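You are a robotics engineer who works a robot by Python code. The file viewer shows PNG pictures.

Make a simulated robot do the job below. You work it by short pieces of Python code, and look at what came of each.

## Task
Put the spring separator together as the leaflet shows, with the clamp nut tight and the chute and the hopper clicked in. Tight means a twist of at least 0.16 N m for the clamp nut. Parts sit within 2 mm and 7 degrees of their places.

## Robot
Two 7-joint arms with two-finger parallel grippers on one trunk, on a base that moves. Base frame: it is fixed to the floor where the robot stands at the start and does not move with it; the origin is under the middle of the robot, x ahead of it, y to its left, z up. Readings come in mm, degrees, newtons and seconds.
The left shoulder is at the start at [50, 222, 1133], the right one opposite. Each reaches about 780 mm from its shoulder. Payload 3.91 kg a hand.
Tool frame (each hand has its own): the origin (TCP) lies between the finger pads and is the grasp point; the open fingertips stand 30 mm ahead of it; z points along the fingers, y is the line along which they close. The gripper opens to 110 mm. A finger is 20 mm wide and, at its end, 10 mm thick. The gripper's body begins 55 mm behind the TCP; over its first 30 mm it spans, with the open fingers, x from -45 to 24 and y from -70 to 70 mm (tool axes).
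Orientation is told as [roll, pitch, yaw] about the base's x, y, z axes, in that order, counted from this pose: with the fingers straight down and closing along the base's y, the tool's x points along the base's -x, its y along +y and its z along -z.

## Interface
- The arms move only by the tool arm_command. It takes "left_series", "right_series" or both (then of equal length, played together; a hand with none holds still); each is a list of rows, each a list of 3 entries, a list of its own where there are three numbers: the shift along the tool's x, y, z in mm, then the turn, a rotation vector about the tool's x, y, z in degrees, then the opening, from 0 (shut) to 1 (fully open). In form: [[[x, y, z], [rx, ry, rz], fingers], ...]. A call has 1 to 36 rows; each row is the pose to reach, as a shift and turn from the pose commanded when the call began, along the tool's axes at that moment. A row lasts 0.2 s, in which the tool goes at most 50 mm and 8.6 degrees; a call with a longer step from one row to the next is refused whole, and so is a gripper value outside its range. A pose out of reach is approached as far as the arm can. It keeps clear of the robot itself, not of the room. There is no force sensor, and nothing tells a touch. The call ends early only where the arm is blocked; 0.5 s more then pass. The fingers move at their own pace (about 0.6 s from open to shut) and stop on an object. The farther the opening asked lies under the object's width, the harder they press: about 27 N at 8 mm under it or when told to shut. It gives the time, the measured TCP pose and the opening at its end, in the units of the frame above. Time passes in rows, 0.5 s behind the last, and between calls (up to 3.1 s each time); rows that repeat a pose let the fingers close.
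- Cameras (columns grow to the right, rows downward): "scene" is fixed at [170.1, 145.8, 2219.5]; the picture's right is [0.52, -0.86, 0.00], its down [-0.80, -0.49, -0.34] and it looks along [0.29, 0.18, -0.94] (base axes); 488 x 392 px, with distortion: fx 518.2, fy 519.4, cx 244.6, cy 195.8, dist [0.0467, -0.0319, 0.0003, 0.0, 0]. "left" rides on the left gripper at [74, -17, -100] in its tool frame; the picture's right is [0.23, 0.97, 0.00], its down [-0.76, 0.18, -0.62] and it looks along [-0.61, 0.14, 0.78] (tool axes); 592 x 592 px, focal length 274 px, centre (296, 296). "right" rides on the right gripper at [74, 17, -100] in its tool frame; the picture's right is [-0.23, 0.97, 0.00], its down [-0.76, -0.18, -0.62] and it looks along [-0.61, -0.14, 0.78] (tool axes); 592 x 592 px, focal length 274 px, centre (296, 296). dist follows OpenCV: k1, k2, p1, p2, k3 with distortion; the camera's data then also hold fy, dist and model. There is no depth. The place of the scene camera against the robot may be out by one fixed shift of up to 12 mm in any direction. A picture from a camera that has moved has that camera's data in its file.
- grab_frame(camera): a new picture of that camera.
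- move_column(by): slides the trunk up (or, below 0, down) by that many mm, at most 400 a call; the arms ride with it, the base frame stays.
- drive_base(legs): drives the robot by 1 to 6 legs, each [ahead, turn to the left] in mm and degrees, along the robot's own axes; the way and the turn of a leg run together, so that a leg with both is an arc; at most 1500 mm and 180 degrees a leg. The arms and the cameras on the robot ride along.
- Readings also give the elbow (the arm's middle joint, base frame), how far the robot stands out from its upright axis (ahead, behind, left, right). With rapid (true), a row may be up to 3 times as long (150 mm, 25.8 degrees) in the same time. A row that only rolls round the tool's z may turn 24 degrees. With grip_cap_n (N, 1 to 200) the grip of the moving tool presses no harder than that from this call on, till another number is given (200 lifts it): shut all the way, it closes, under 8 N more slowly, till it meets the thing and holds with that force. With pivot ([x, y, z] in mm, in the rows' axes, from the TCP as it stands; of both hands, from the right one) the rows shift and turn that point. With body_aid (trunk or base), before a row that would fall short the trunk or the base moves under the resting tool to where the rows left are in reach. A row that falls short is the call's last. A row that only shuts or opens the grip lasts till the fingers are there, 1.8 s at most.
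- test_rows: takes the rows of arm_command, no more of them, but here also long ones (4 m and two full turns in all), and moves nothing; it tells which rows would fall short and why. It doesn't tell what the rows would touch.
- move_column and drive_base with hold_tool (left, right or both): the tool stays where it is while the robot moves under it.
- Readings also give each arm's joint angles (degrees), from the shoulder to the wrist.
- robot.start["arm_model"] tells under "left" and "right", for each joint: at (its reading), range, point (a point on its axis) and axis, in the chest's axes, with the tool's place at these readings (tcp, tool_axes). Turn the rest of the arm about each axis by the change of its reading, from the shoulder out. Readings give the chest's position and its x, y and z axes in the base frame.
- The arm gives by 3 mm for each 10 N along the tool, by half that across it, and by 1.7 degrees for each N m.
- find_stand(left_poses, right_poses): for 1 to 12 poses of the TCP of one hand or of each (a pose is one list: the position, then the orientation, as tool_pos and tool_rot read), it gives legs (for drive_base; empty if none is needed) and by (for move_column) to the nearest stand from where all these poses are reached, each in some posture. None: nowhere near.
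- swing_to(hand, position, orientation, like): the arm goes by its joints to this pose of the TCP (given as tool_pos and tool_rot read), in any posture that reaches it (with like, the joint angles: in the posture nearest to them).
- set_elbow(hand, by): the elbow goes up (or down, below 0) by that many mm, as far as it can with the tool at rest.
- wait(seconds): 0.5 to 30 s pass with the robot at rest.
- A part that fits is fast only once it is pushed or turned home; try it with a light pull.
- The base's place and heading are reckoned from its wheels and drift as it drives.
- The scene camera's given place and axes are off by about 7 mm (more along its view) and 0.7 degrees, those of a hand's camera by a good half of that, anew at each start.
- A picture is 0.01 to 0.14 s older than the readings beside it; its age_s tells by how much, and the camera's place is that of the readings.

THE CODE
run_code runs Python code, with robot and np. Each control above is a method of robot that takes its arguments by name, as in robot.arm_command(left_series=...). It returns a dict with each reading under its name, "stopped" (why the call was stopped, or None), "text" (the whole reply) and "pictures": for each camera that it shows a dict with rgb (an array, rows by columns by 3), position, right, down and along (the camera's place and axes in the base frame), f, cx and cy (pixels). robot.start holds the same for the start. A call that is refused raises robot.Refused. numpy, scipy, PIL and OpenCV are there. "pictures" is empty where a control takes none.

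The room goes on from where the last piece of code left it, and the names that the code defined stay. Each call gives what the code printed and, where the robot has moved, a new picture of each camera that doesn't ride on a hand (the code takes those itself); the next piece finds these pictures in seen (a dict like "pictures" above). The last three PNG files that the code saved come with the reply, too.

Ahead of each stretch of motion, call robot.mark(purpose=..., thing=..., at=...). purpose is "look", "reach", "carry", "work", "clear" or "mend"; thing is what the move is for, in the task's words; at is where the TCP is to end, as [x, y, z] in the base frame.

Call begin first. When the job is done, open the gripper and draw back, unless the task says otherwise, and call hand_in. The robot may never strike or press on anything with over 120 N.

Request:
begin()

```text
The code runs in /workdir/runs/start0.
time_s: 0.0
left_tool_pos: [321.5, 326.8, 1150.0]
left_tool_rot: [0.1, 0.0, 0.1]
left_gripper_width: 109.9
left_joint angles: [2.4, 128.3, 17.6, 113.2, 132.8, -90.5, 28.7]
left_elbow: [61.7, 452.0, 1322.6]
right_tool_pos: [337.8, 48.6, 1122.1]
right_tool_rot: [-0.1, -0.1, 0.1]
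right_gripper_width: 109.9
right_joint angles: [112.4, 5.8, -79.4, 92.3, -66.8, 101.1, -89.0]
right_elbow: [323.1, -230.7, 1252.1]
trunk travel left (down, up): [-375.0, 107.0]
robot x, y, heading: [1.2, 0.3, -0.0]
stands out: [395.0, 293.0, 526.0, 293.0]
chest position: [-0.5, -0.4, 1133.9]
chest axes: [[1.0, 0.0, 0.0], [0.0, 1.0, 0.0], [0.0, 0.0, 1.0]]
at 0 s; pictures: scene
```

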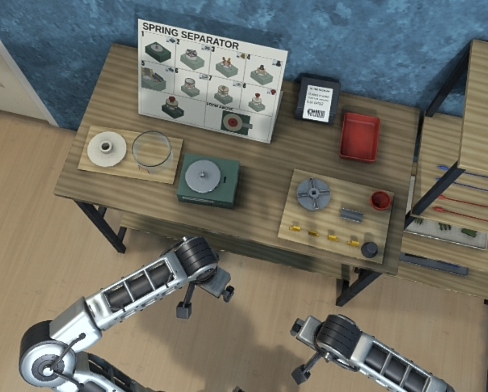

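```python
from PIL import Image
import cv2, json
print({k:(v if k not in ('pictures','text') else None) for k,v in robot.start.items()})
def save(p,name,scale=1,crop=None):
    im=Image.fromarray(p['rgb'])
    if crop: im=im.crop(crop)
    if scale!=1: im=im.resize((int(im.width*scale),int(im.height*scale)),Image.LANCZOS)
    im.save(name)
P={}
for c in ['scene','left','right']:
    r=robot.grab_frame(camera=c)
    P[c]=r['pictures'][c]
    print({k:v for k,v in P[c].items() if k!='rgb'})
save(P['scene'],'s.png',3); save(P['left'],'l.png',1.5); save(P['right'],'r.png',1.5)
```

```text
{'stopped': None, 'text': None, 'time_s': 0.0, 'left_tool_pos': [321.5, 326.8, 1150.0], 'left_tool_rot': [0.1, 0.0, 0.1], 'left_gripper_width': 109.9, 'left_joint angles': [2.4, 128.3, 17.6, 113.2, 132.8, -90.5, 28.7], 'left_elbow': [61.7, 452.0, 1322.6], 'right_tool_pos': [337.8, 48.6, 1122.1], 'right_tool_rot': [-0.1, -0.1, 0.1], 'right_gripper_width': 109.9, 'right_joint angles': [112.4, 5.8, -79.4, 92.3, -66.8, 101.1, -89.0], 'right_elbow': [323.1, -230.7, 1252.1], 'trunk travel left (down, up)': [-375.0, 107.0], 'robot x, y, heading': [1.2, 0.3, -0.0], 'stands out': [395.0, 293.0, 526.0, 293.0], 'chest position': [-0.5, -0.4, 1133.9], 'chest axes': [[1.0, 0.0, 0.0], [0.0, 1.0, 0.0], [0.0, 0.0, 1.0]], 'pictures': None, 'arm_model': {'left': {'at': [2.37, 128.35, 17.59, 113.18, 132.76, -90.54, 28.72], 'range': [[-66.0, 170.0], [-23.0, 147.0], [-147.0, 147.0], [2.0, 144.0], [-164.0, 164.0], [-115.0, 115.0], [-172.0, 172.0]], 'point': [[50.0, 157.8, 0.0], [50.0, 222.2, 0.0], [47.7, 292.3, 55.3], [61.2, 451.9, 190.0], [149.0, 420.5, 204.5], [320.6, 326.3, 206.4], [320.6, 326.2, 151.4]], 'axis': [[0.0, -1.0, 0.0], [0.9991, 0.0, 0.0414], [0.0257, -0.7842, -0.6199], [0.3328, 0.5915, -0.7344],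 [-0.8766, 0.4811, -0.0098], [-0.4811, -0.8767, 0.0003], [-0.0002, 0.0005, 1.0]], 'slides': [False, False, False, False, False, False, False], 'tcp': [320.7, 326.2, 16.4], 'tool_axes': [[-1.0, 0.0007, -0.0002], [0.0007, 1.0, -0.0005], [0.0002, -0.0005, -1.0]]}, 'right': {'at': [112.39, 5.76, -79.4, 92.32, -66.76, 101.07, -89.05], 'range': [[-66.0, 170.0], [-23.0, 147.0], [-147.0, 147.0], [2.0, 144.0], [-164.0, 164.0], [-115.0, 115.0], [-172.0, 172.0]], 'point': [[50.0, -157.8, 0.0], [50.0, -222.2, 0.0], [132.1, -231.2, 33.8], [324.2, -232.6, 116.9], [341.1, -143.3, 142.4], [338.0, 48.8, 180.0], [337.9, 48.8, 125.0]], 'axis': [[0.0, -1.0, 0.0], [0.3809, 0.0, -0.9246], [0.9199, -0.1004, 0.379], [-0.3915, -0.183, 0.9018], [-0.0161, 0.9812, 0.1921], [-0.9999, -0.0165, 0.0001], [-0.0001, 0.0001, -1.0]], 'slides': [False, False, False, False, False, False, False], 'tcp': [337.9, 48.8, -10.0], 'tool_axes': [[-1.0, 0.0002, 0.0001], [0.0002, 1.0, 0.0001], [-0.0001, 0.0001, -1.0]]}}}
{'position': array([ 170.1,  145.8, 2219.5]), 'right': array([ 0.5183, -0.8552,  0.    ]), 'down': array([-0.8031, -0.4867, -0.3437]), 'along': array([ 0.2939,  0.1781, -0.9391]), 'f': 518.2, 'cx': 244.6, 'cy': 195.8, 'fy': 519.4, 'dist': array([ 0.0467, -0.0319,  0.0003,  0.    ,  0.    ]), 'model': 'radial', 'age_s': 0.044}
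{'position': array([ 246.8,  309.7, 1248. ]), 'right': array([-2.271e-01,  9.739e-01, -5.000e-04]), 'down': array([0.7623, 0.1781, 0.6223]), 'along': array([ 0.6061,  0.1408, -0.7828]), 'f': 273.8, 'cx': 296.0, 'cy': 296.0, 'age_s': 0.017}
{'position': array([ 265.9,   67.5, 1223.6]), 'right': array([ 2.261e-01,  9.741e-01, -4.000e-04]), 'down': array([ 0.7622, -0.1767,  0.6227]), 'along': array([ 0.6065, -0.1411, -0.7824]), 'f': 273.8, 'cx': 296.0, 'cy': 296.0, 'age_s': 0.037}
at 0 s; pictures: s.png, l.png, r.png
```

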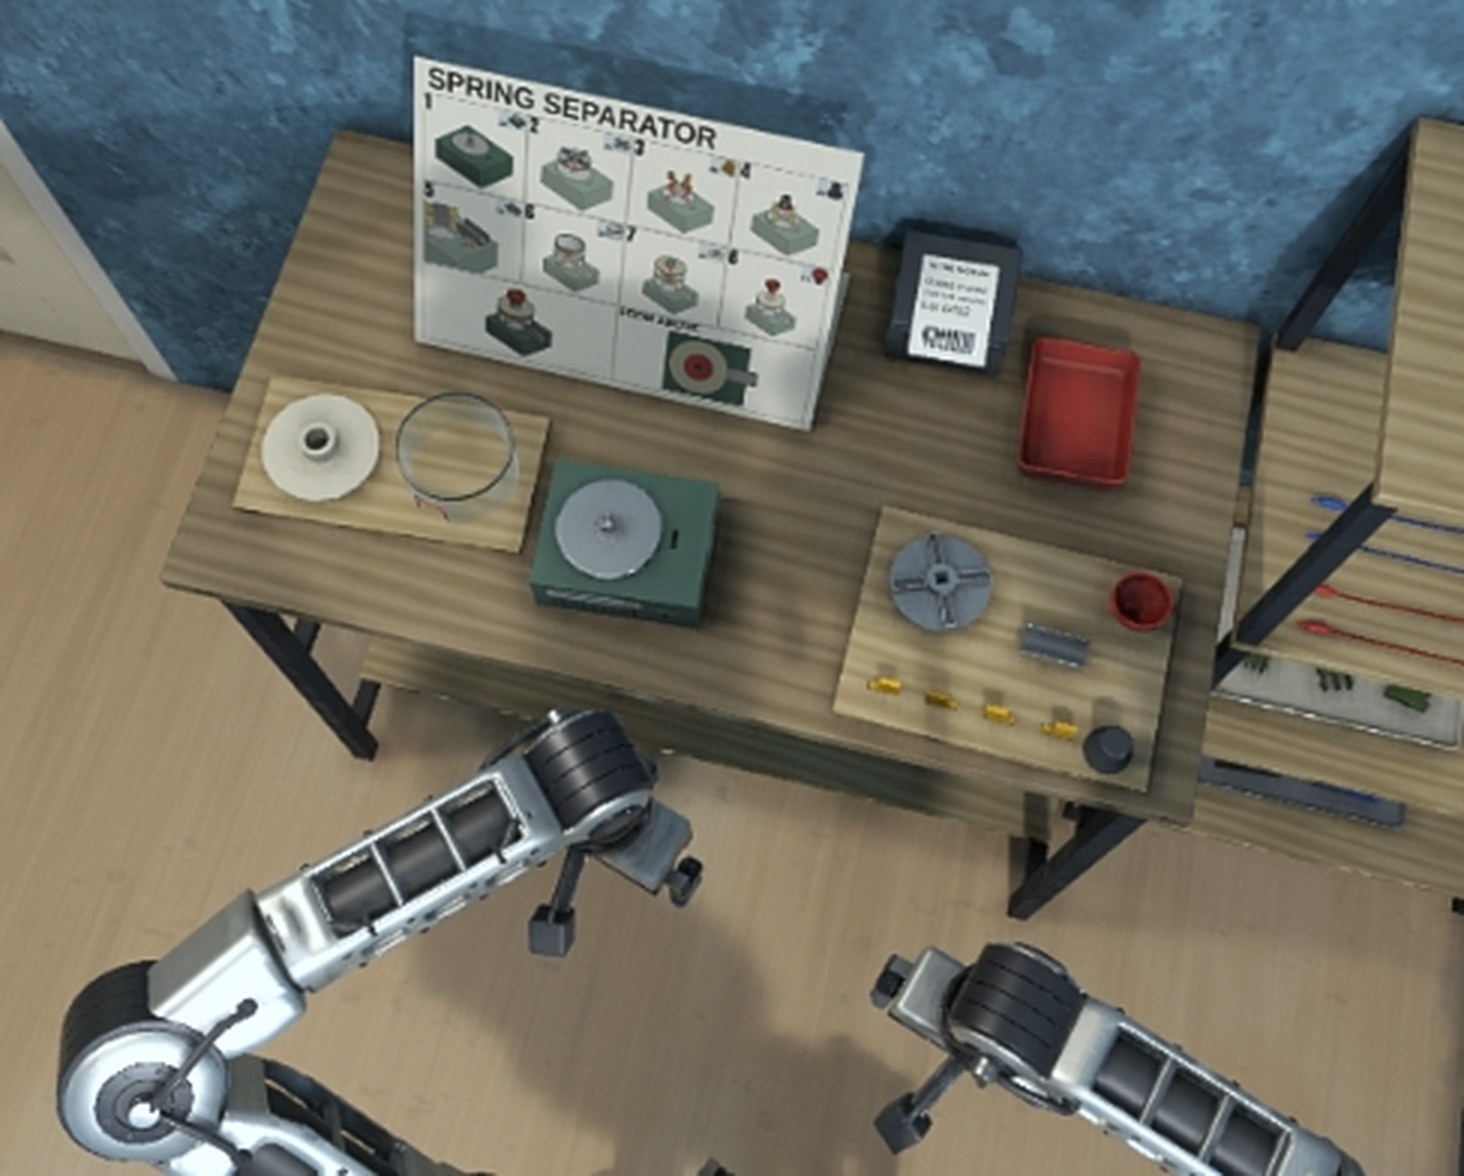

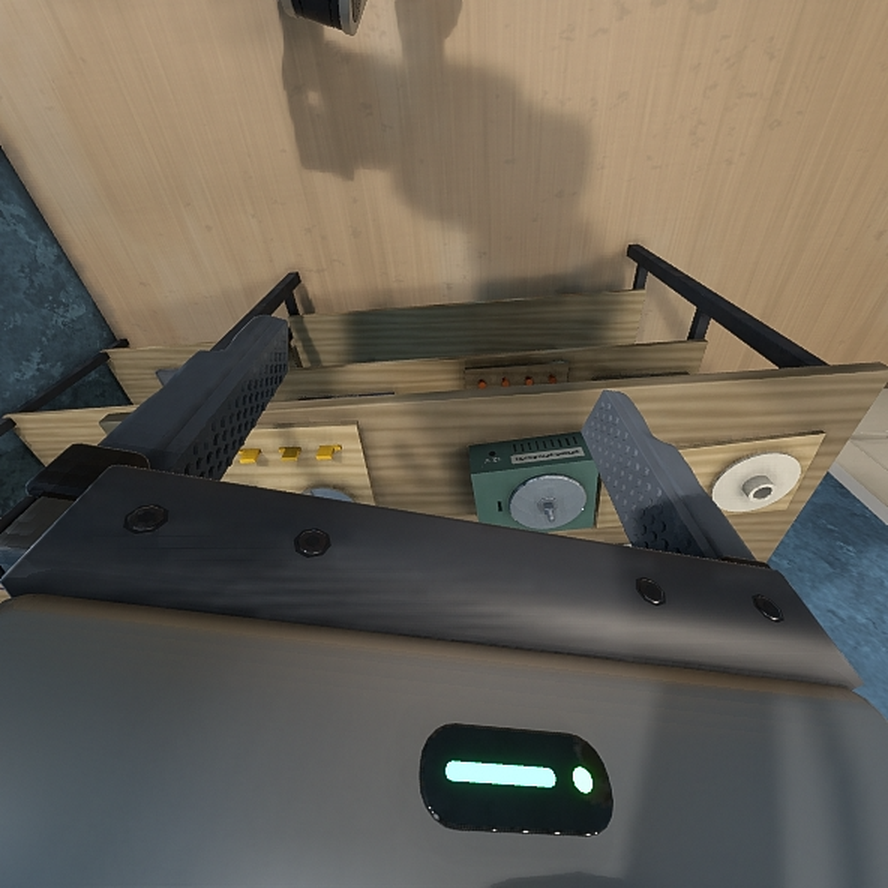

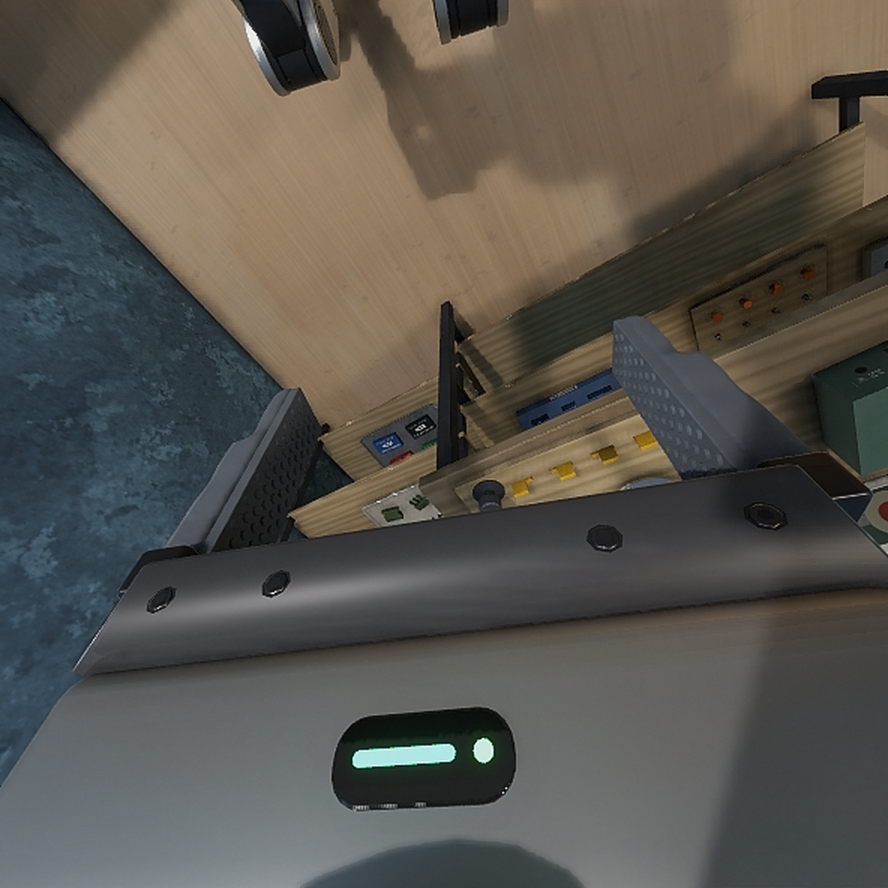

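```python
def grab(c,n=1):
    ps=[robot.grab_frame(camera=c)['pictures'][c] for i in range(n)]
    p=dict(ps[0]); p['rgb']=np.clip(np.mean([q['rgb'].astype(float) for q in ps],0)+0.5,0,255).astype(np.uint8)
    return p
S0=grab('scene',8)
save(S0,'a.png',8,(130,10,295,150)); save(S0,'b.png',9,(270,160,400,270)); save(S0,'c.png',8,(70,115,250,215))
```

```text
at 0 s; pictures: a.png, b.png, c.png
```

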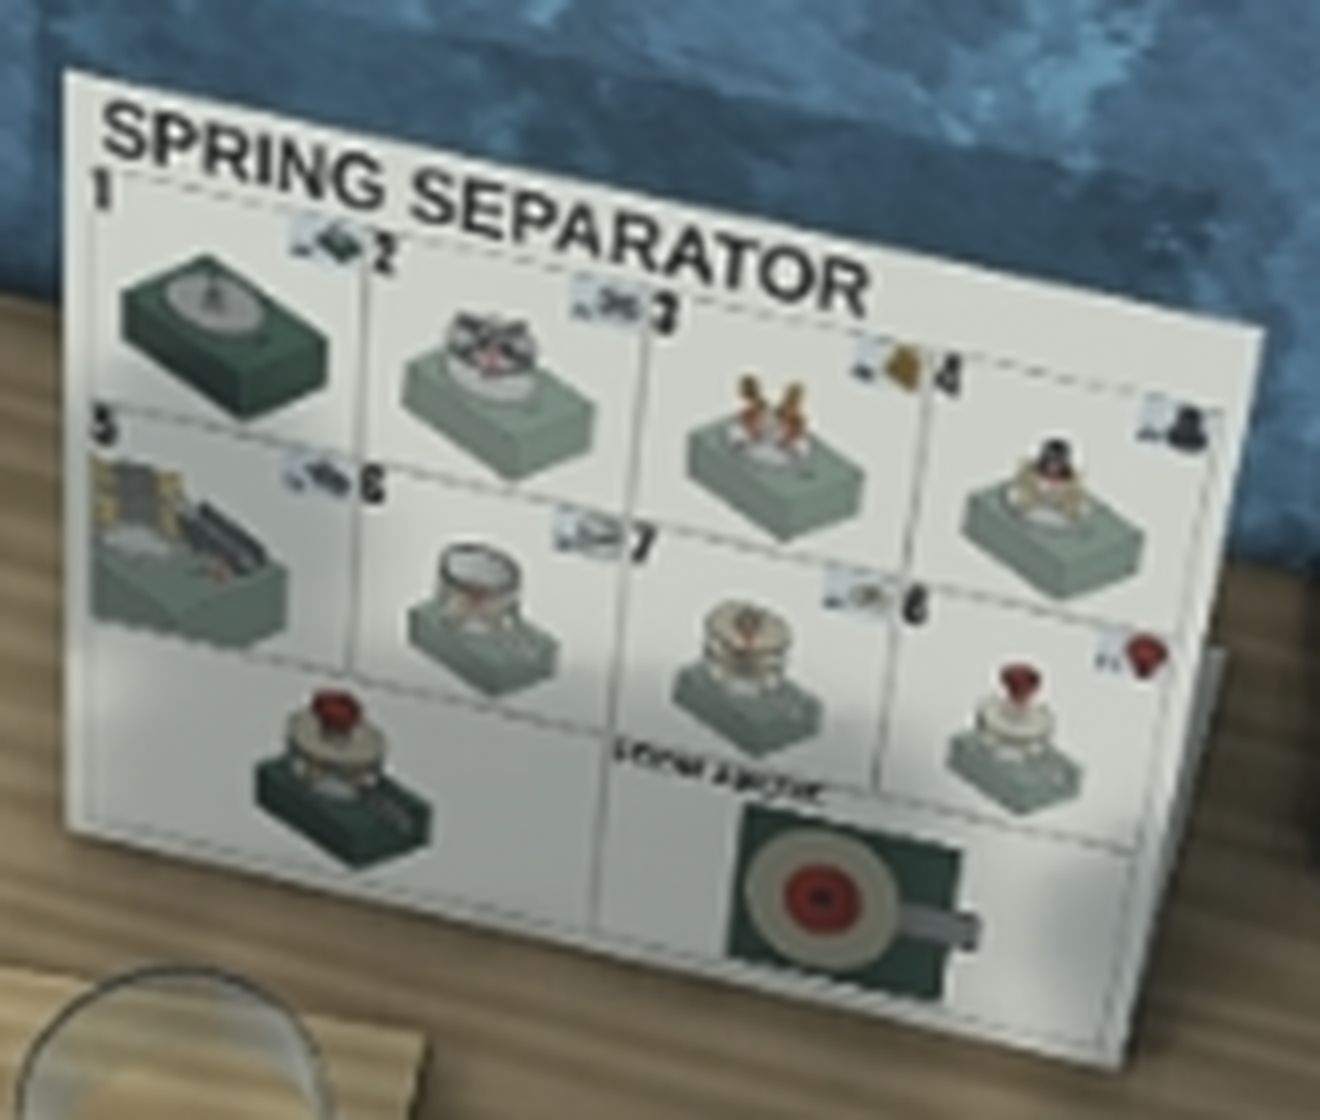

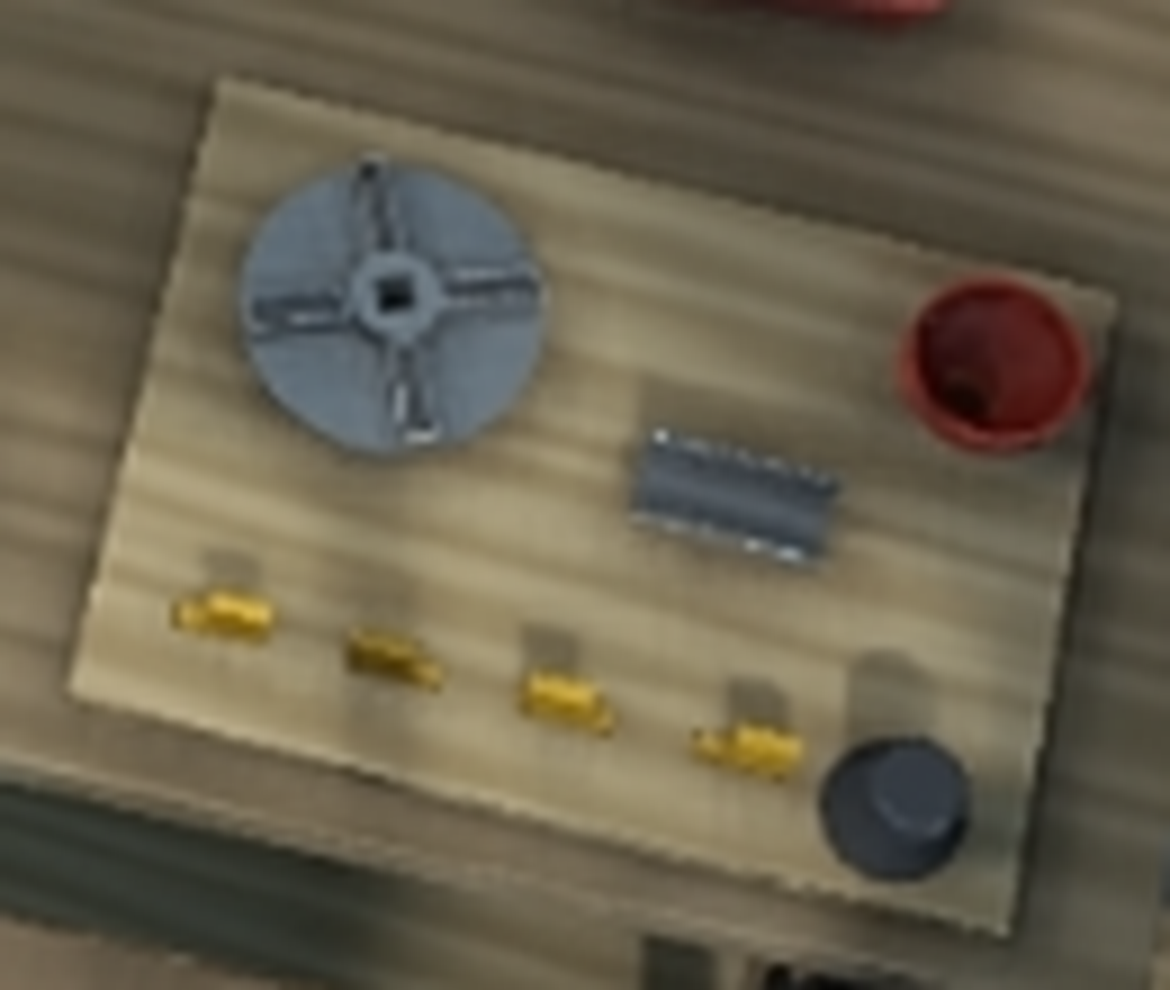

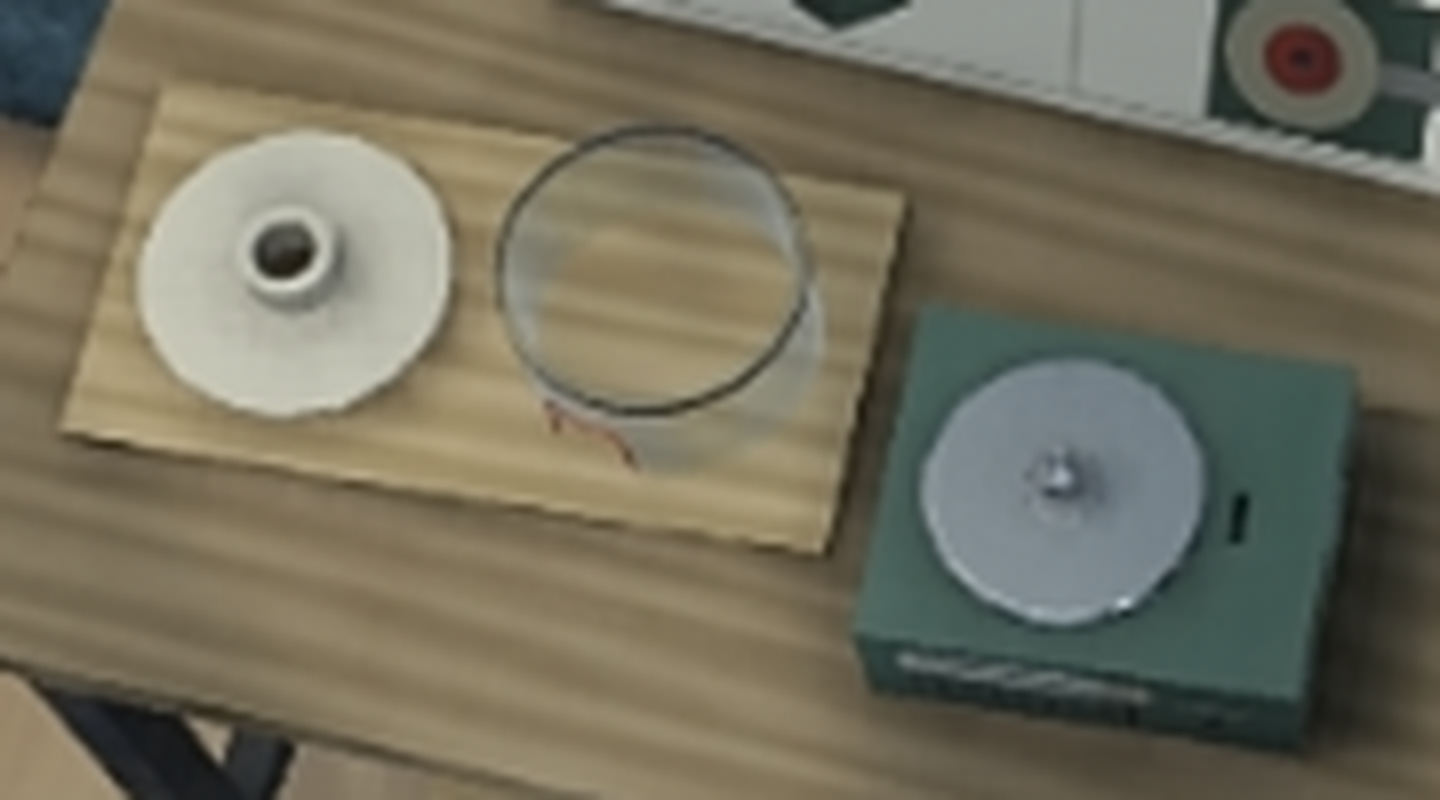

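```python
from scipy.spatial.transform import Rotation as Rot
np.set_printoptions(precision=2,suppress=True,linewidth=150)
def ray(p,u,v):
    x=(u-p['cx'])/p['f']; y=(v-p['cy'])/p.get('fy',p['f'])
    if 'dist' in p:
        K=np.array([[p['f'],0,p['cx']],[0,p['fy'],p['cy']],[0,0,1]])
        x,y=cv2.undistortPoints(np.array([[[u,v]]],float),K,np.array(p['dist']))[0,0]
    d=x*np.array(p['right'])+y*np.array(p['down'])+np.array(p['along'])
    return np.array(p['position'],float),d/np.linalg.norm(d)
def onz(p,u,v,z):
    o,d=ray(p,u,v); return o+d*(z-o[2])/d[2]
def proj(p,X):
    X=np.atleast_2d(X)-p['position']
    x=X@p['right']/(X@p['along']); y=X@p['down']/(X@p['along'])
    if 'dist' in p:
        k=p['dist']; r2=x*x+y*y; s=1+k[0]*r2+k[1]*r2*r2
        x,y=x*s+2*k[2]*x*y,y*s+k[2]*(r2+2*y*y)
    return np.stack([p['cx']+p['f']*x,p['cy']+p.get('fy',p['f'])*y],-1).squeeze()
def tri(obs):
    A=np.zeros((3,3));b=np.zeros(3);R=[]
    for p,u,v in obs:
        o,d=ray(p,u,v);M=np.eye(3)-np.outer(d,d);A+=M;b+=M@o;R.append((o,M))
    X=np.linalg.solve(A,b)
    return X,np.array([np.linalg.norm(M@(X-o)) for o,M in R])
L0=grab('left',4);R0=grab('right',4)
print('table corner',tri([(S0,163/3,580/3),(L0,888/1.5,366/1.5)]))
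print('board R front-left',tri([(S0,270+70/9,160+692/9),(L0,358/1.5,422/1.5)]))
print('board L front-left',tri([(S0,70+62/8,115+430/8),(L0,825/1.5,432/1.5)]))
print('spindle',tri([(S0,70+1058/8,115+470/8),(L0,548/1.5,515/1.5)]))
print('base top FR',tri([(S0,70+1305/8,115+698/8),(L0,470/1.5,474/1.5)]))
print('lid',tri([(S0,70+285/8,115+252/8),(L0,761/1.5,493/1.5)]))
save(L0,'a.png',6,(290,250,560,370));save(L0,'b.png',8,(130,260,270,350));save(R0,'c.png',7,(280,260,470,360))
```

```text
table corner (array([344.89, 892.38, 796.05]), array([10.16, 10.16]))
board R front-left (array([546.11, 270.25, 846.85]), array([4.1, 4.1]))
board L front-left (array([436.68, 867.57, 820.33]), array([9.85, 9.85]))
spindle (array([573.13, 517.14, 922.37]), array([5.93, 5.93]))
base top FR (array([550.75, 411.73, 901.8 ]), array([0.85, 0.85]))
lid (array([526.88, 821.13, 855.83]), array([10.4, 10.4]))
at 0 s; pictures: a.png, b.png, c.png
```

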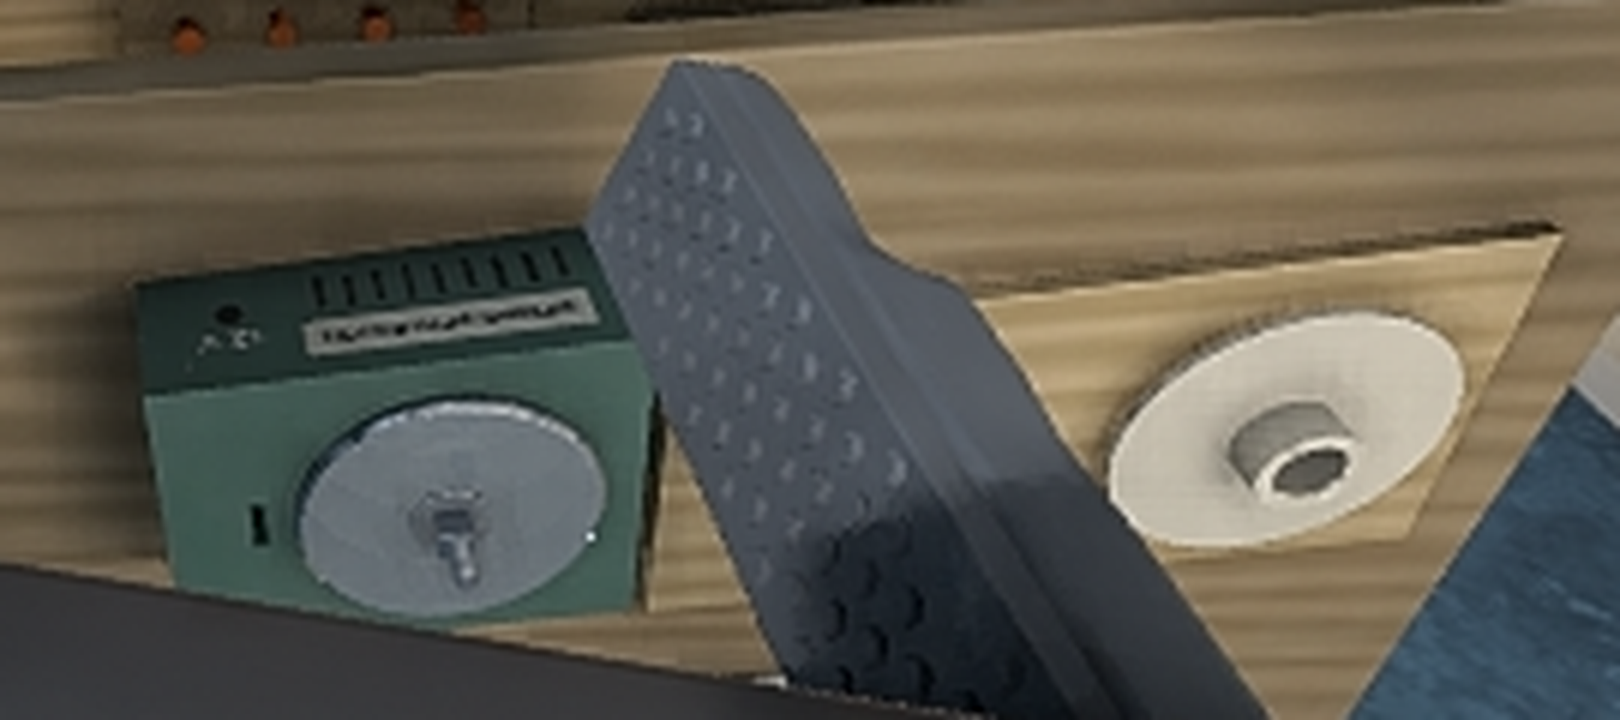

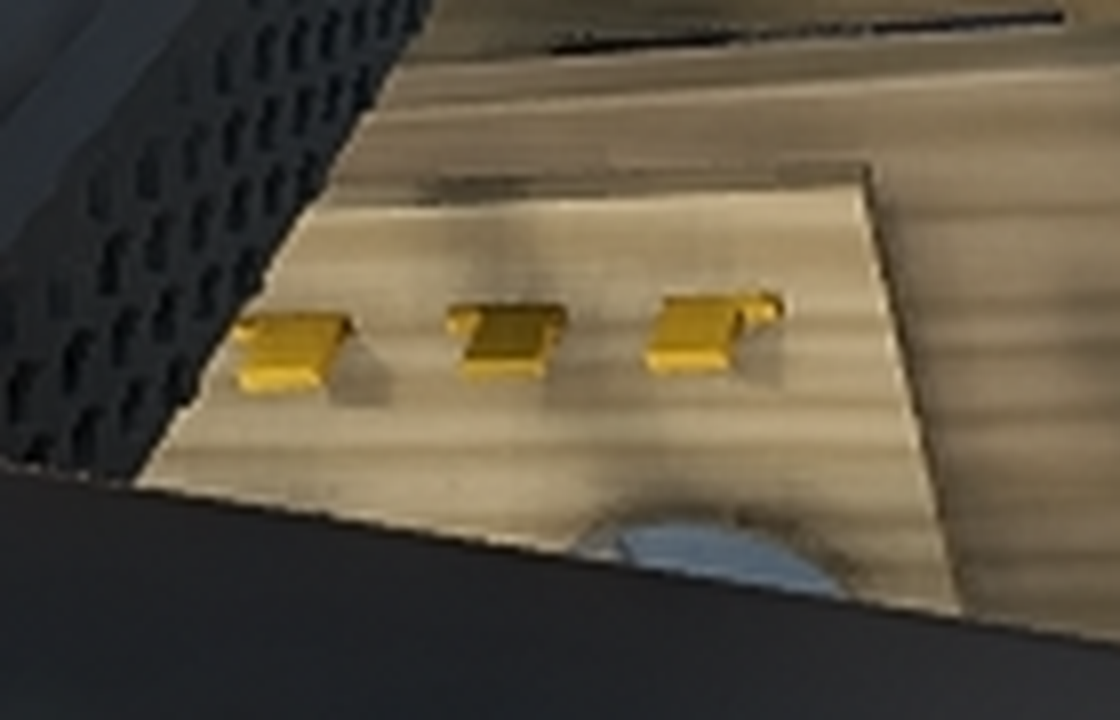

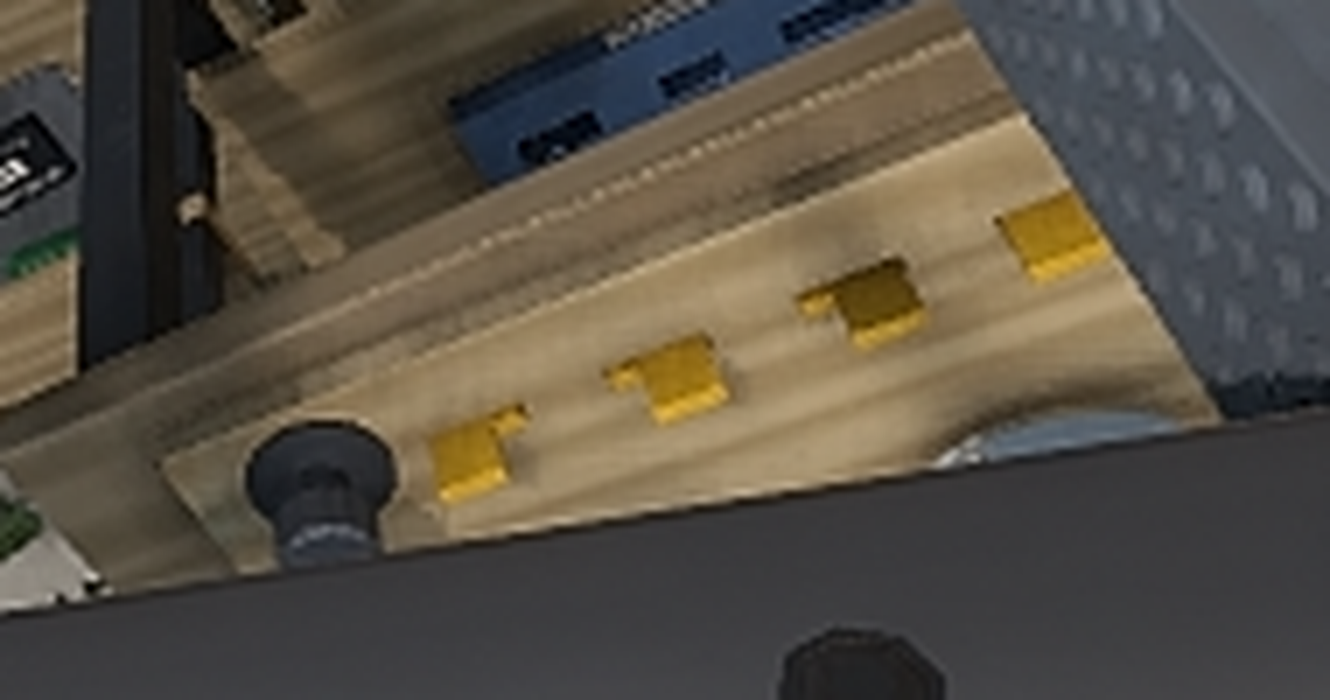

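```python
def ortho(p,z,x0,x1,y0,y1,s=1.0,grid=100):
    # image: up=+x, left=+y
    xs=np.arange(x1,x0,-1/s);ys=np.arange(y1,y0,-1/s)
    X,Y=np.meshgrid(xs,ys,indexing='ij')
    uv=proj(p,np.stack([X.ravel(),Y.ravel(),np.full(X.size,z)],-1)).reshape(*X.shape,2).astype(np.float32)
    im=cv2.remap(p['rgb'],uv[...,0],uv[...,1],cv2.INTER_CUBIC).copy()
    if grid:
        for x in np.arange(np.ceil(x0/grid)*grid,x1,grid):
            r=int(round((x1-x)*s)); im[r:r+1,::3]=(255,255,0); cv2.putText(im,str(int(x)),(2,r-2),0,0.45,(255,255,255),1)
        for y in np.arange(np.ceil(y0/grid)*grid,y1,grid):
            c=int(round((y1-y)*s)); im[::3,c:c+1]=(255,255,0); cv2.putText(im,str(int(y)),(c+2,12),0,0.45,(255,255,255),1)
    return im
Image.fromarray(ortho(S0,835,-100,1400,-400,1100,0.9)).save('a.png')
for n,uv in dict(tFL=(163,580),tFR=(1190,822),tBR=(1260,325),tBL=(338,130),leafBL=(416,340),leafBR=(810,430)).items(): print(n,onz(S0,uv[0]/3,uv[1]/3,830))
for k,(a,b,c) in dict(b2=((270+380/9,160+655/9),(130+505/8,260+370/8),(280+888/7,260+332/7)),b3=((270+560/9,160+695/9),(130+280/8,260+380/8),(280+692/7,260+408/7))).items():
    print(k,tri([(S0,*a),(L0,*b),(R0,*c)]),tri([(L0,*b),(R0,*c)]))
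```

```text
tFL [330.91 876.01 830.  ]
tFR [625.92 -57.01 830.  ]
tBR [1120.24  101.39  830.  ]
tBL [ 827.9 1034.6  830. ]
leafBL [665.49 820.36 830.  ]
leafBR [785.23 430.56 830.  ]
b2 (array([606.47, 191.39, 864.45]), array([7.98, 8.85, 8.96])) (array([634.99, 192.08, 839.81]), array([0.83, 0.83]))
b3 (array([622.24, 140.94, 864.49]), array([7.04, 8.32, 6.67])) (array([647.04, 139.68, 843.85]), array([0.89, 0.89]))
at 0 s; pictures: a.png
```

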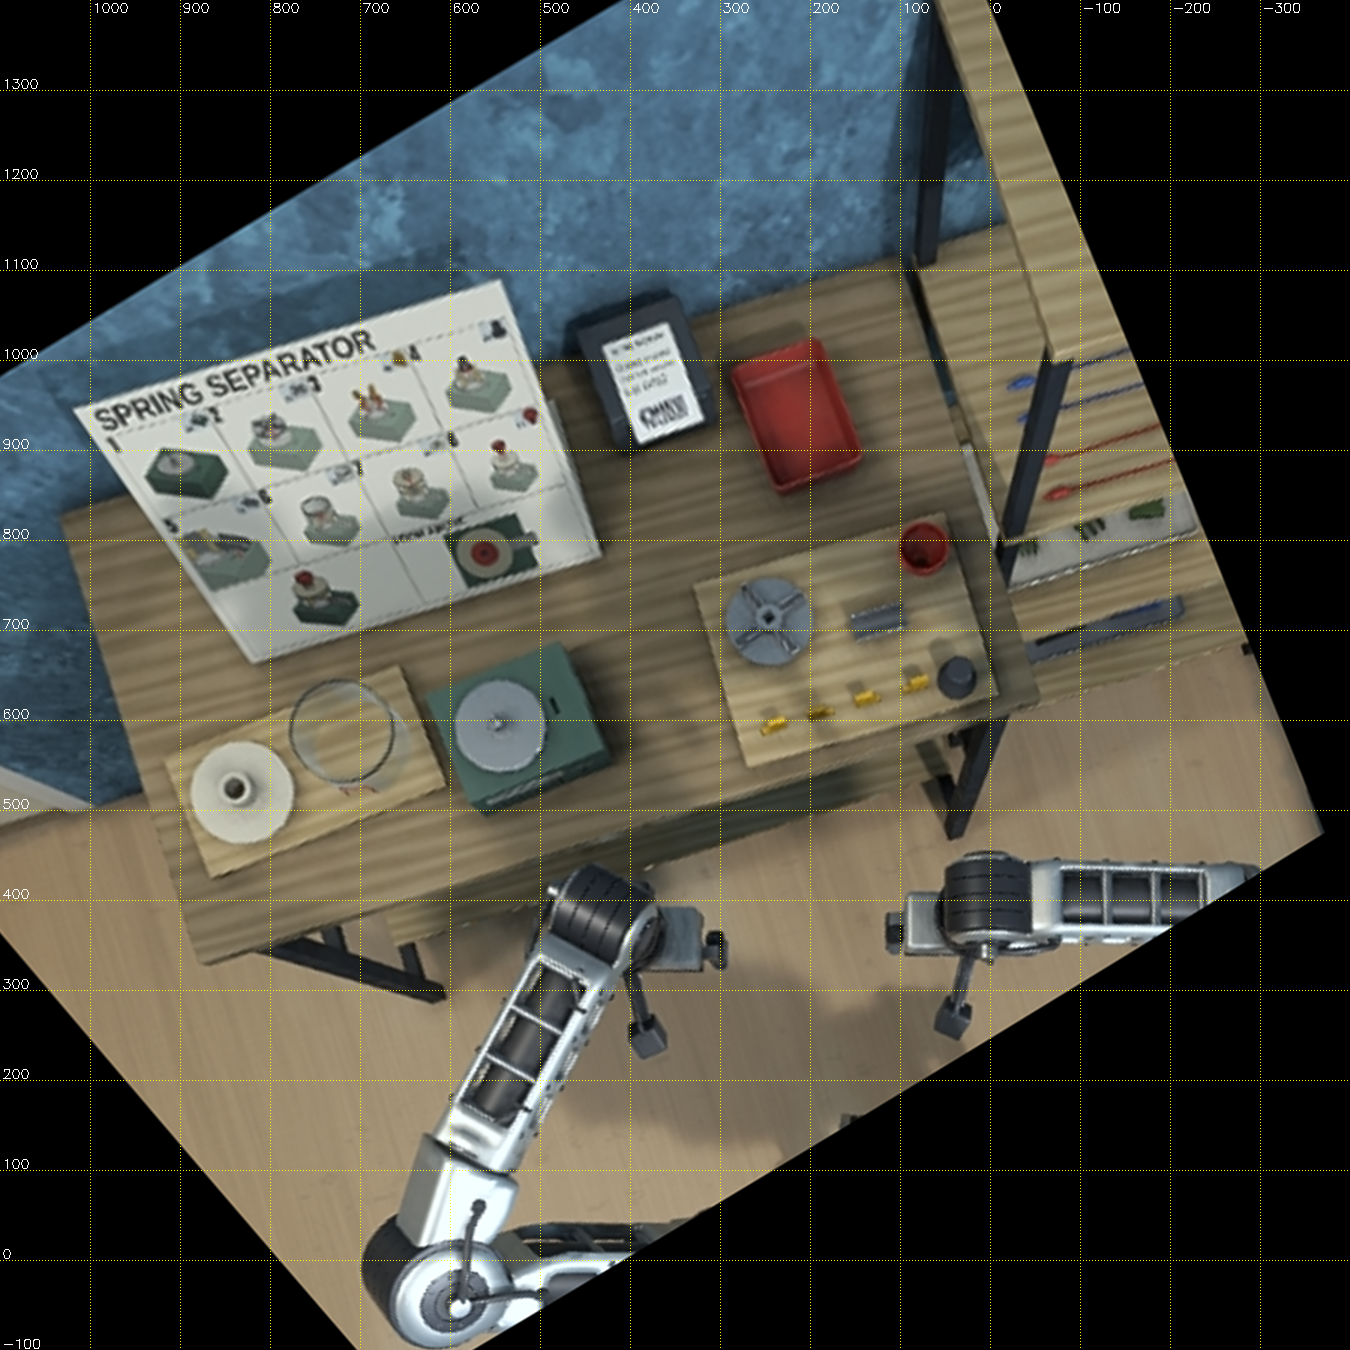

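```python
th=np.radians(17.5)
def AL(X): return np.array([X[0]*np.cos(th)+X[1]*np.sin(th),-X[0]*np.sin(th)+X[1]*np.cos(th),X[2]])
def XY(a,l,z): return np.array([a*np.cos(th)-l*np.sin(th),a*np.sin(th)+l*np.cos(th),z])
print('feet',AL(onz(S0,372/3,757/3,0)),AL(onz(S0,1015/3,915/3,0)),AL(onz(L0,292/1.5,273/1.5,0)),AL(onz(L0,635/1.5,245/1.5,0)))
print('wheels',onz(R0,290/1.5,95/1.5,50),onz(R0,470/1.5,40/1.5,50),onz(L0,325/1.5,30/1.5,50))
for z in (700,830,1000,1200,1300): print(z,'rack',AL(onz(S0,1240/3,640/3,z)),AL(onz(S0,1378/3,500/3,z)),AL(onz(S0,1418/3,120/3,z)),AL(onz(S0,1278/3,345/3,z)))
for z in (1050,1100,1150): print('leaf top',AL(onz(S0,415/3,57/3,z)),AL(onz(S0,864/3,153/3,z)))
print(AL([665,820,830]),AL([785,430,830]))
pl=lambda a,l,z,yaw=17.5:[*XY(a,l,z),0,0,yaw]
try:
    r=robot.find_stand(left_poses=[pl(750,500,880),pl(744,630,860),pl(705,323,1050)],right_poses=[pl(749,21,860),pl(636,-111,860),pl(770,-167,880),pl(705,323,930),pl(705,323,1080)])
    print(r['text'])
except Exception as e: print(e)
```

```text
feet [614.89 730.61   0.  ] [ 613.24 -220.02    0.  ] [ 648.57 -248.82    0.  ] [647.98 732.65   0.  ]
wheels [ 153.16 -251.27   50.  ] [157.41 146.91  50.  ] [164.79  37.03  50.  ]
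700 rack [ 813.61 -297.1   700.  ] [1002.69 -417.27  700.  ] [1491.49 -412.36  700.  ] [1162.23 -293.06  700.  ]
830 rack [ 761.63 -264.16  830.  ] [ 934.54 -374.05  830.  ] [1381.51 -369.56  830.  ] [1080.42 -260.47  830.  ]
1000 rack [ 693.66 -221.09 1000.  ] [ 845.41 -317.53 1000.  ] [1237.7  -313.59 1000.  ] [ 973.45 -217.85 1000.  ]
1200 rack [ 613.69 -170.41 1200.  ] [ 740.56 -251.04 1200.  ] [1068.51 -247.75 1200.  ] [ 847.6 -167.7 1200. ]
1300 rack [ 573.71 -145.08 1300.  ] [ 688.13 -217.8  1300.  ] [ 983.92 -214.82 1300.  ] [ 784.67 -142.63 1300.  ]
leaf top [1050.56  592.16 1050.  ] [1047.69  174.23 1050.  ]
leaf top [1014.46  570.61 1100.  ] [1011.71  170.54 1100.  ]
leaf top [ 978.35  549.05 1150.  ] [ 975.73  166.84 1150.  ]
[880.8  582.08 830.  ] [877.97 174.04 830.  ]
legs: [[0.0, 51.3], [480.2, 0.0], [0.0, -51.3]]
by: 0.0
at 0 s; pictures: scene
```

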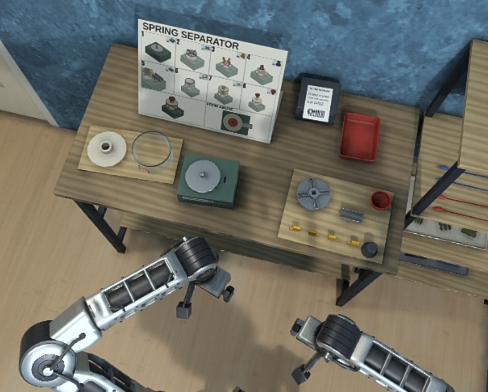

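```python
from scipy.optimize import least_squares
AM=robot.start['arm_model']
R_DOWN=np.diag([-1.,1,-1])
def rpy2R(r): return Rot.from_euler('xyz',r,degrees=True).as_matrix()@R_DOWN
def R2rpy(R): return Rot.from_matrix(R@R_DOWN.T).as_euler('xyz',degrees=True)
def fk(h,q):
    m=AM[h];R=np.eye(3);t=np.zeros(3);pts=[]
    for i in range(7):
        p=np.array(m['point'][i]);a=np.array(m['axis'][i]);a=a/np.linalg.norm(a)
        pts.append(R@p+t)
        Ri=Rot.from_rotvec(a*np.radians(q[i]-m['at'][i])).as_matrix()
        t=R@(p-Ri@p)+t;R=R@Ri
    return R@np.array(m['tcp'])+t,R@np.array(m['tool_axes']).T,np.array(pts)
def ik(h,p,R,q0,w=0.02):
    rg=np.array(AM[h]['range'])
    def f(q):
        P_,R_,_=fk(h,q)
        return np.r_[P_-p,200*Rot.from_matrix(R_@R.T).as_rotvec(),w*(q-q0)]
    s=least_squares(f,np.clip(q0,rg[:,0]+3,rg[:,1]-3),bounds=(rg[:,0]+2,rg[:,1]-2))
    return s.x,np.linalg.norm(s.fun[:6])
qR=np.array(AM['right']['at']);qL=np.array(AM['left']['at'])
for sa,sl in [(240,220)]:
  for h,q0,T in [('right',qR,[(749,21,860),(636,-111,860),(627,-156,880),(770,-160,880),(705,323,930),(705,323,1080),(705,250,930)]),('left',qL,[(750,500,880),(744,630,860),(705,323,1000),(705,323,1100)])]:
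    for t in T:
      for yaw in (-90,0,90):
        q,e=ik(h,np.array([t[0]-sa,t[1]-sl,t[2]-1134.]),rpy2R([0,0,yaw]),q0)
        print(h,t,yaw,q.round(0),round(e,1),fk(h,q)[2][3].round(0))
```

```text
right (749, 21, 860) -90 [  86.   37. -100.   82.  -91.   77.  -44.] 0.0 [ 299. -386.  -20.]
right (749, 21, 860) 0 [  87.   37. -101.   82.  -91.   77. -134.] 0.0 [ 299. -386.  -18.]
right (749, 21, 860) 90 [ 114.   26. -145.  107. -110.   42. -170.] 93.4 [ 306. -343.   93.]
right (636, -111, 860) -90 [  86.   70. -102.  109.  -96.   76.  -50.] 0.0 [ 170. -495.  -12.]
right (636, -111, 860) 0 [  88.   70. -104.  109.  -96.   75. -140.] 0.0 [ 170. -495.   -9.]
right (636, -111, 860) 90 [ 113.   52. -145.  127. -124.   62. -170.] 107.8 [ 233. -450.   59.]
right (627, -156, 880) -90 [  89.   77. -101.  108.  -94.   79.  -58.] 0.0 [ 137. -508.   -5.]
right (627, -156, 880) 0 [  90.   77. -102.  108.  -94.   78. -148.] 0.0 [ 137. -507.   -5.]
right (627, -156, 880) 90 [ 115.   58. -145.  128. -125.   68. -170.] 131.8 [ 210. -468.   55.]
right (770, -160, 880) -90 [ 88.  51. -99.  67. -87.  79. -74.] 0.0 [ 253. -441.  -11.]
right (770, -160, 880) 0 [  87.   51.  -98.   67.  -88.   80. -164.] 0.0 [ 252. -441.  -13.]
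right (770, -160, 880) 90 [ 110.   49. -145.  104. -132.   45. -170.] 151.8 [ 245. -441.   54.]
right (705, 323, 930) -90 [  94.   -9. -100.   60.  -81.   83.  -22.] 0.0 [ 340. -155.   18.]
right (705, 323, 930) 0 [  93.   -9.  -97.   60.  -84.   85. -112.] 0.0 [ 341. -156.   11.]
right (705, 323, 930) 90 [ 101.   -4. -107.   83.  -90.   71. -170.] 70.3 [ 342. -184.   50.]
right (705, 323, 1080) -90 [110. -11. -93.  52. -70.  96. -26.] 0.0 [ 321. -144.   97.]
right (705, 323, 1080) 0 [ 107.  -11.  -88.   52.  -76.   99. -116.] 0.0 [ 325. -144.   85.]
right (705, 323, 1080) 90 [ 101.   -2.  -79.   79.  -90.   98. -170.] 84.1 [ 340. -190.   60.]
right (705, 250, 930) -90 [ 95.   6. -99.  76. -83.  82. -20.] 0.0 [ 347. -231.   21.]
right (705, 250, 930) 0 [  93.    6.  -97.   76.  -86.   84. -110.] 0.0 [ 348. -232.   13.]
right (705, 250, 930) 90 [ 105.    7. -112.   95.  -90.   68. -170.] 69.1 [ 340. -238.   70.]
left (750, 500, 880) -90 [-64. 145.  34.  84. 121. -54. -61.] 6.1 [282. 384.  95.]
left (750, 500, 880) 0 [-64. 145.  34.  84. 121. -54.  29.] 6.1 [282. 384.  95.]
left (750, 500, 880) 90 [-64. 145.  34.  84. 121. -54. 119.] 6.2 [282. 384.  95.]
left (744, 630, 860) -90 [-64. 142.  17.  72. 137. -51. -88.] 0.1 [271. 403.  87.]
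left (744, 630, 860) 0 [-64. 142.  17.  72. 138. -51.   2.] 0.0 [271. 403.  87.]
left (744, 630, 860) 90 [-63. 145.  11.  72. 145. -49.  88.] 0.0 [278. 390.  94.]
left (705, 323, 1000) -90 [-64. 145.  67. 101. 109. -73. -30.] 33.0 [282. 378. 105.]
left (705, 323, 1000) 0 [-64. 145.  67. 101. 109. -73.  60.] 33.0 [282. 378. 105.]
left (705, 323, 1000) 90 [-64. 145.  67. 101. 109. -73. 150.] 33.1 [282. 378. 105.]
left (705, 323, 1100) -90 [-64. 145.  83.  95. 111. -90. -30.] 32.4 [280. 377. 110.]
left (705, 323, 1100) 0 [-64. 145.  83.  95. 111. -90.  60.] 32.5 [280. 377. 110.]
left (705, 323, 1100) 90 [-64. 145.  83.  95. 111. -90. 150.] 32.5 [280. 377. 110.]
at 0 s; pictures: none, as the robot has not moved
```

```python
def simlegs(legs):
    x=y=h=0
    for d,t in legs:
        t=np.radians(t)
        if abs(t)<1e-9: x+=d*np.cos(h);y+=d*np.sin(h)
        else: x+=d/t*(np.sin(h+t)-np.sin(h));y+=-d/t*(np.cos(h+t)-np.cos(h))
        h+=t
    return np.array([x,y,np.degrees(h)])
goal=XY(240,260,0)
s=least_squares(lambda v:simlegs([[50,v[0]],[v[1],0],[50,17.5-v[0]]])[:2]-goal[:2],[70,270]).x
legs=[[50,round(s[0],1)],[round(s[1],1),0],[50,round(17.5-s[0],1)]];print(legs,simlegs(legs))
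robot.mark(purpose='reach',thing='spring separator (stand at the table)',at=[460,466,1122])
r=robot.drive_base(legs=legs);print(r['text'])
ST=r
S1=grab('scene',4);L1=grab('left',4);R1=grab('right',4)
save(L1,'l.png',2);save(R1,'r.png',2)
```

```text
[[50, np.float64(72.9)], [np.float64(270.2), 0], [50, np.float64(-55.4)]] [150.89 320.11  17.5 ]
time_s: 7.8
left_tool_pos: [380.4, 723.8, 1148.6]
left_tool_rot: [0.0, 0.0, 15.3]
left_gripper_width: 109.9
left_joint angles: [2.3, 128.4, 17.7, 113.1, 132.8, -90.6, 28.7]
left_elbow: [100.5, 775.2, 1323.0]
right_tool_pos: [472.6, 461.5, 1121.9]
right_tool_rot: [0.0, -0.1, 15.4]
right_gripper_width: 109.9
right_joint angles: [112.4, 5.8, -79.4, 92.4, -66.8, 101.1, -89.0]
right_elbow: [535.7, 188.6, 1248.8]
trunk travel left (down, up): [-375.0, 107.0]
robot x, y, heading: [162.8, 321.2, 15.6]
stands out: [395.0, 293.0, 526.0, 293.0]
chest position: [159.8, 324.2, 1132.2]
chest axes: [[0.9638, 0.2667, -0.0002], [-0.2667, 0.9638, 0.0001], [0.0002, 0.0, 1.0]]
at 8 s; pictures: scene, l.png, r.png
```

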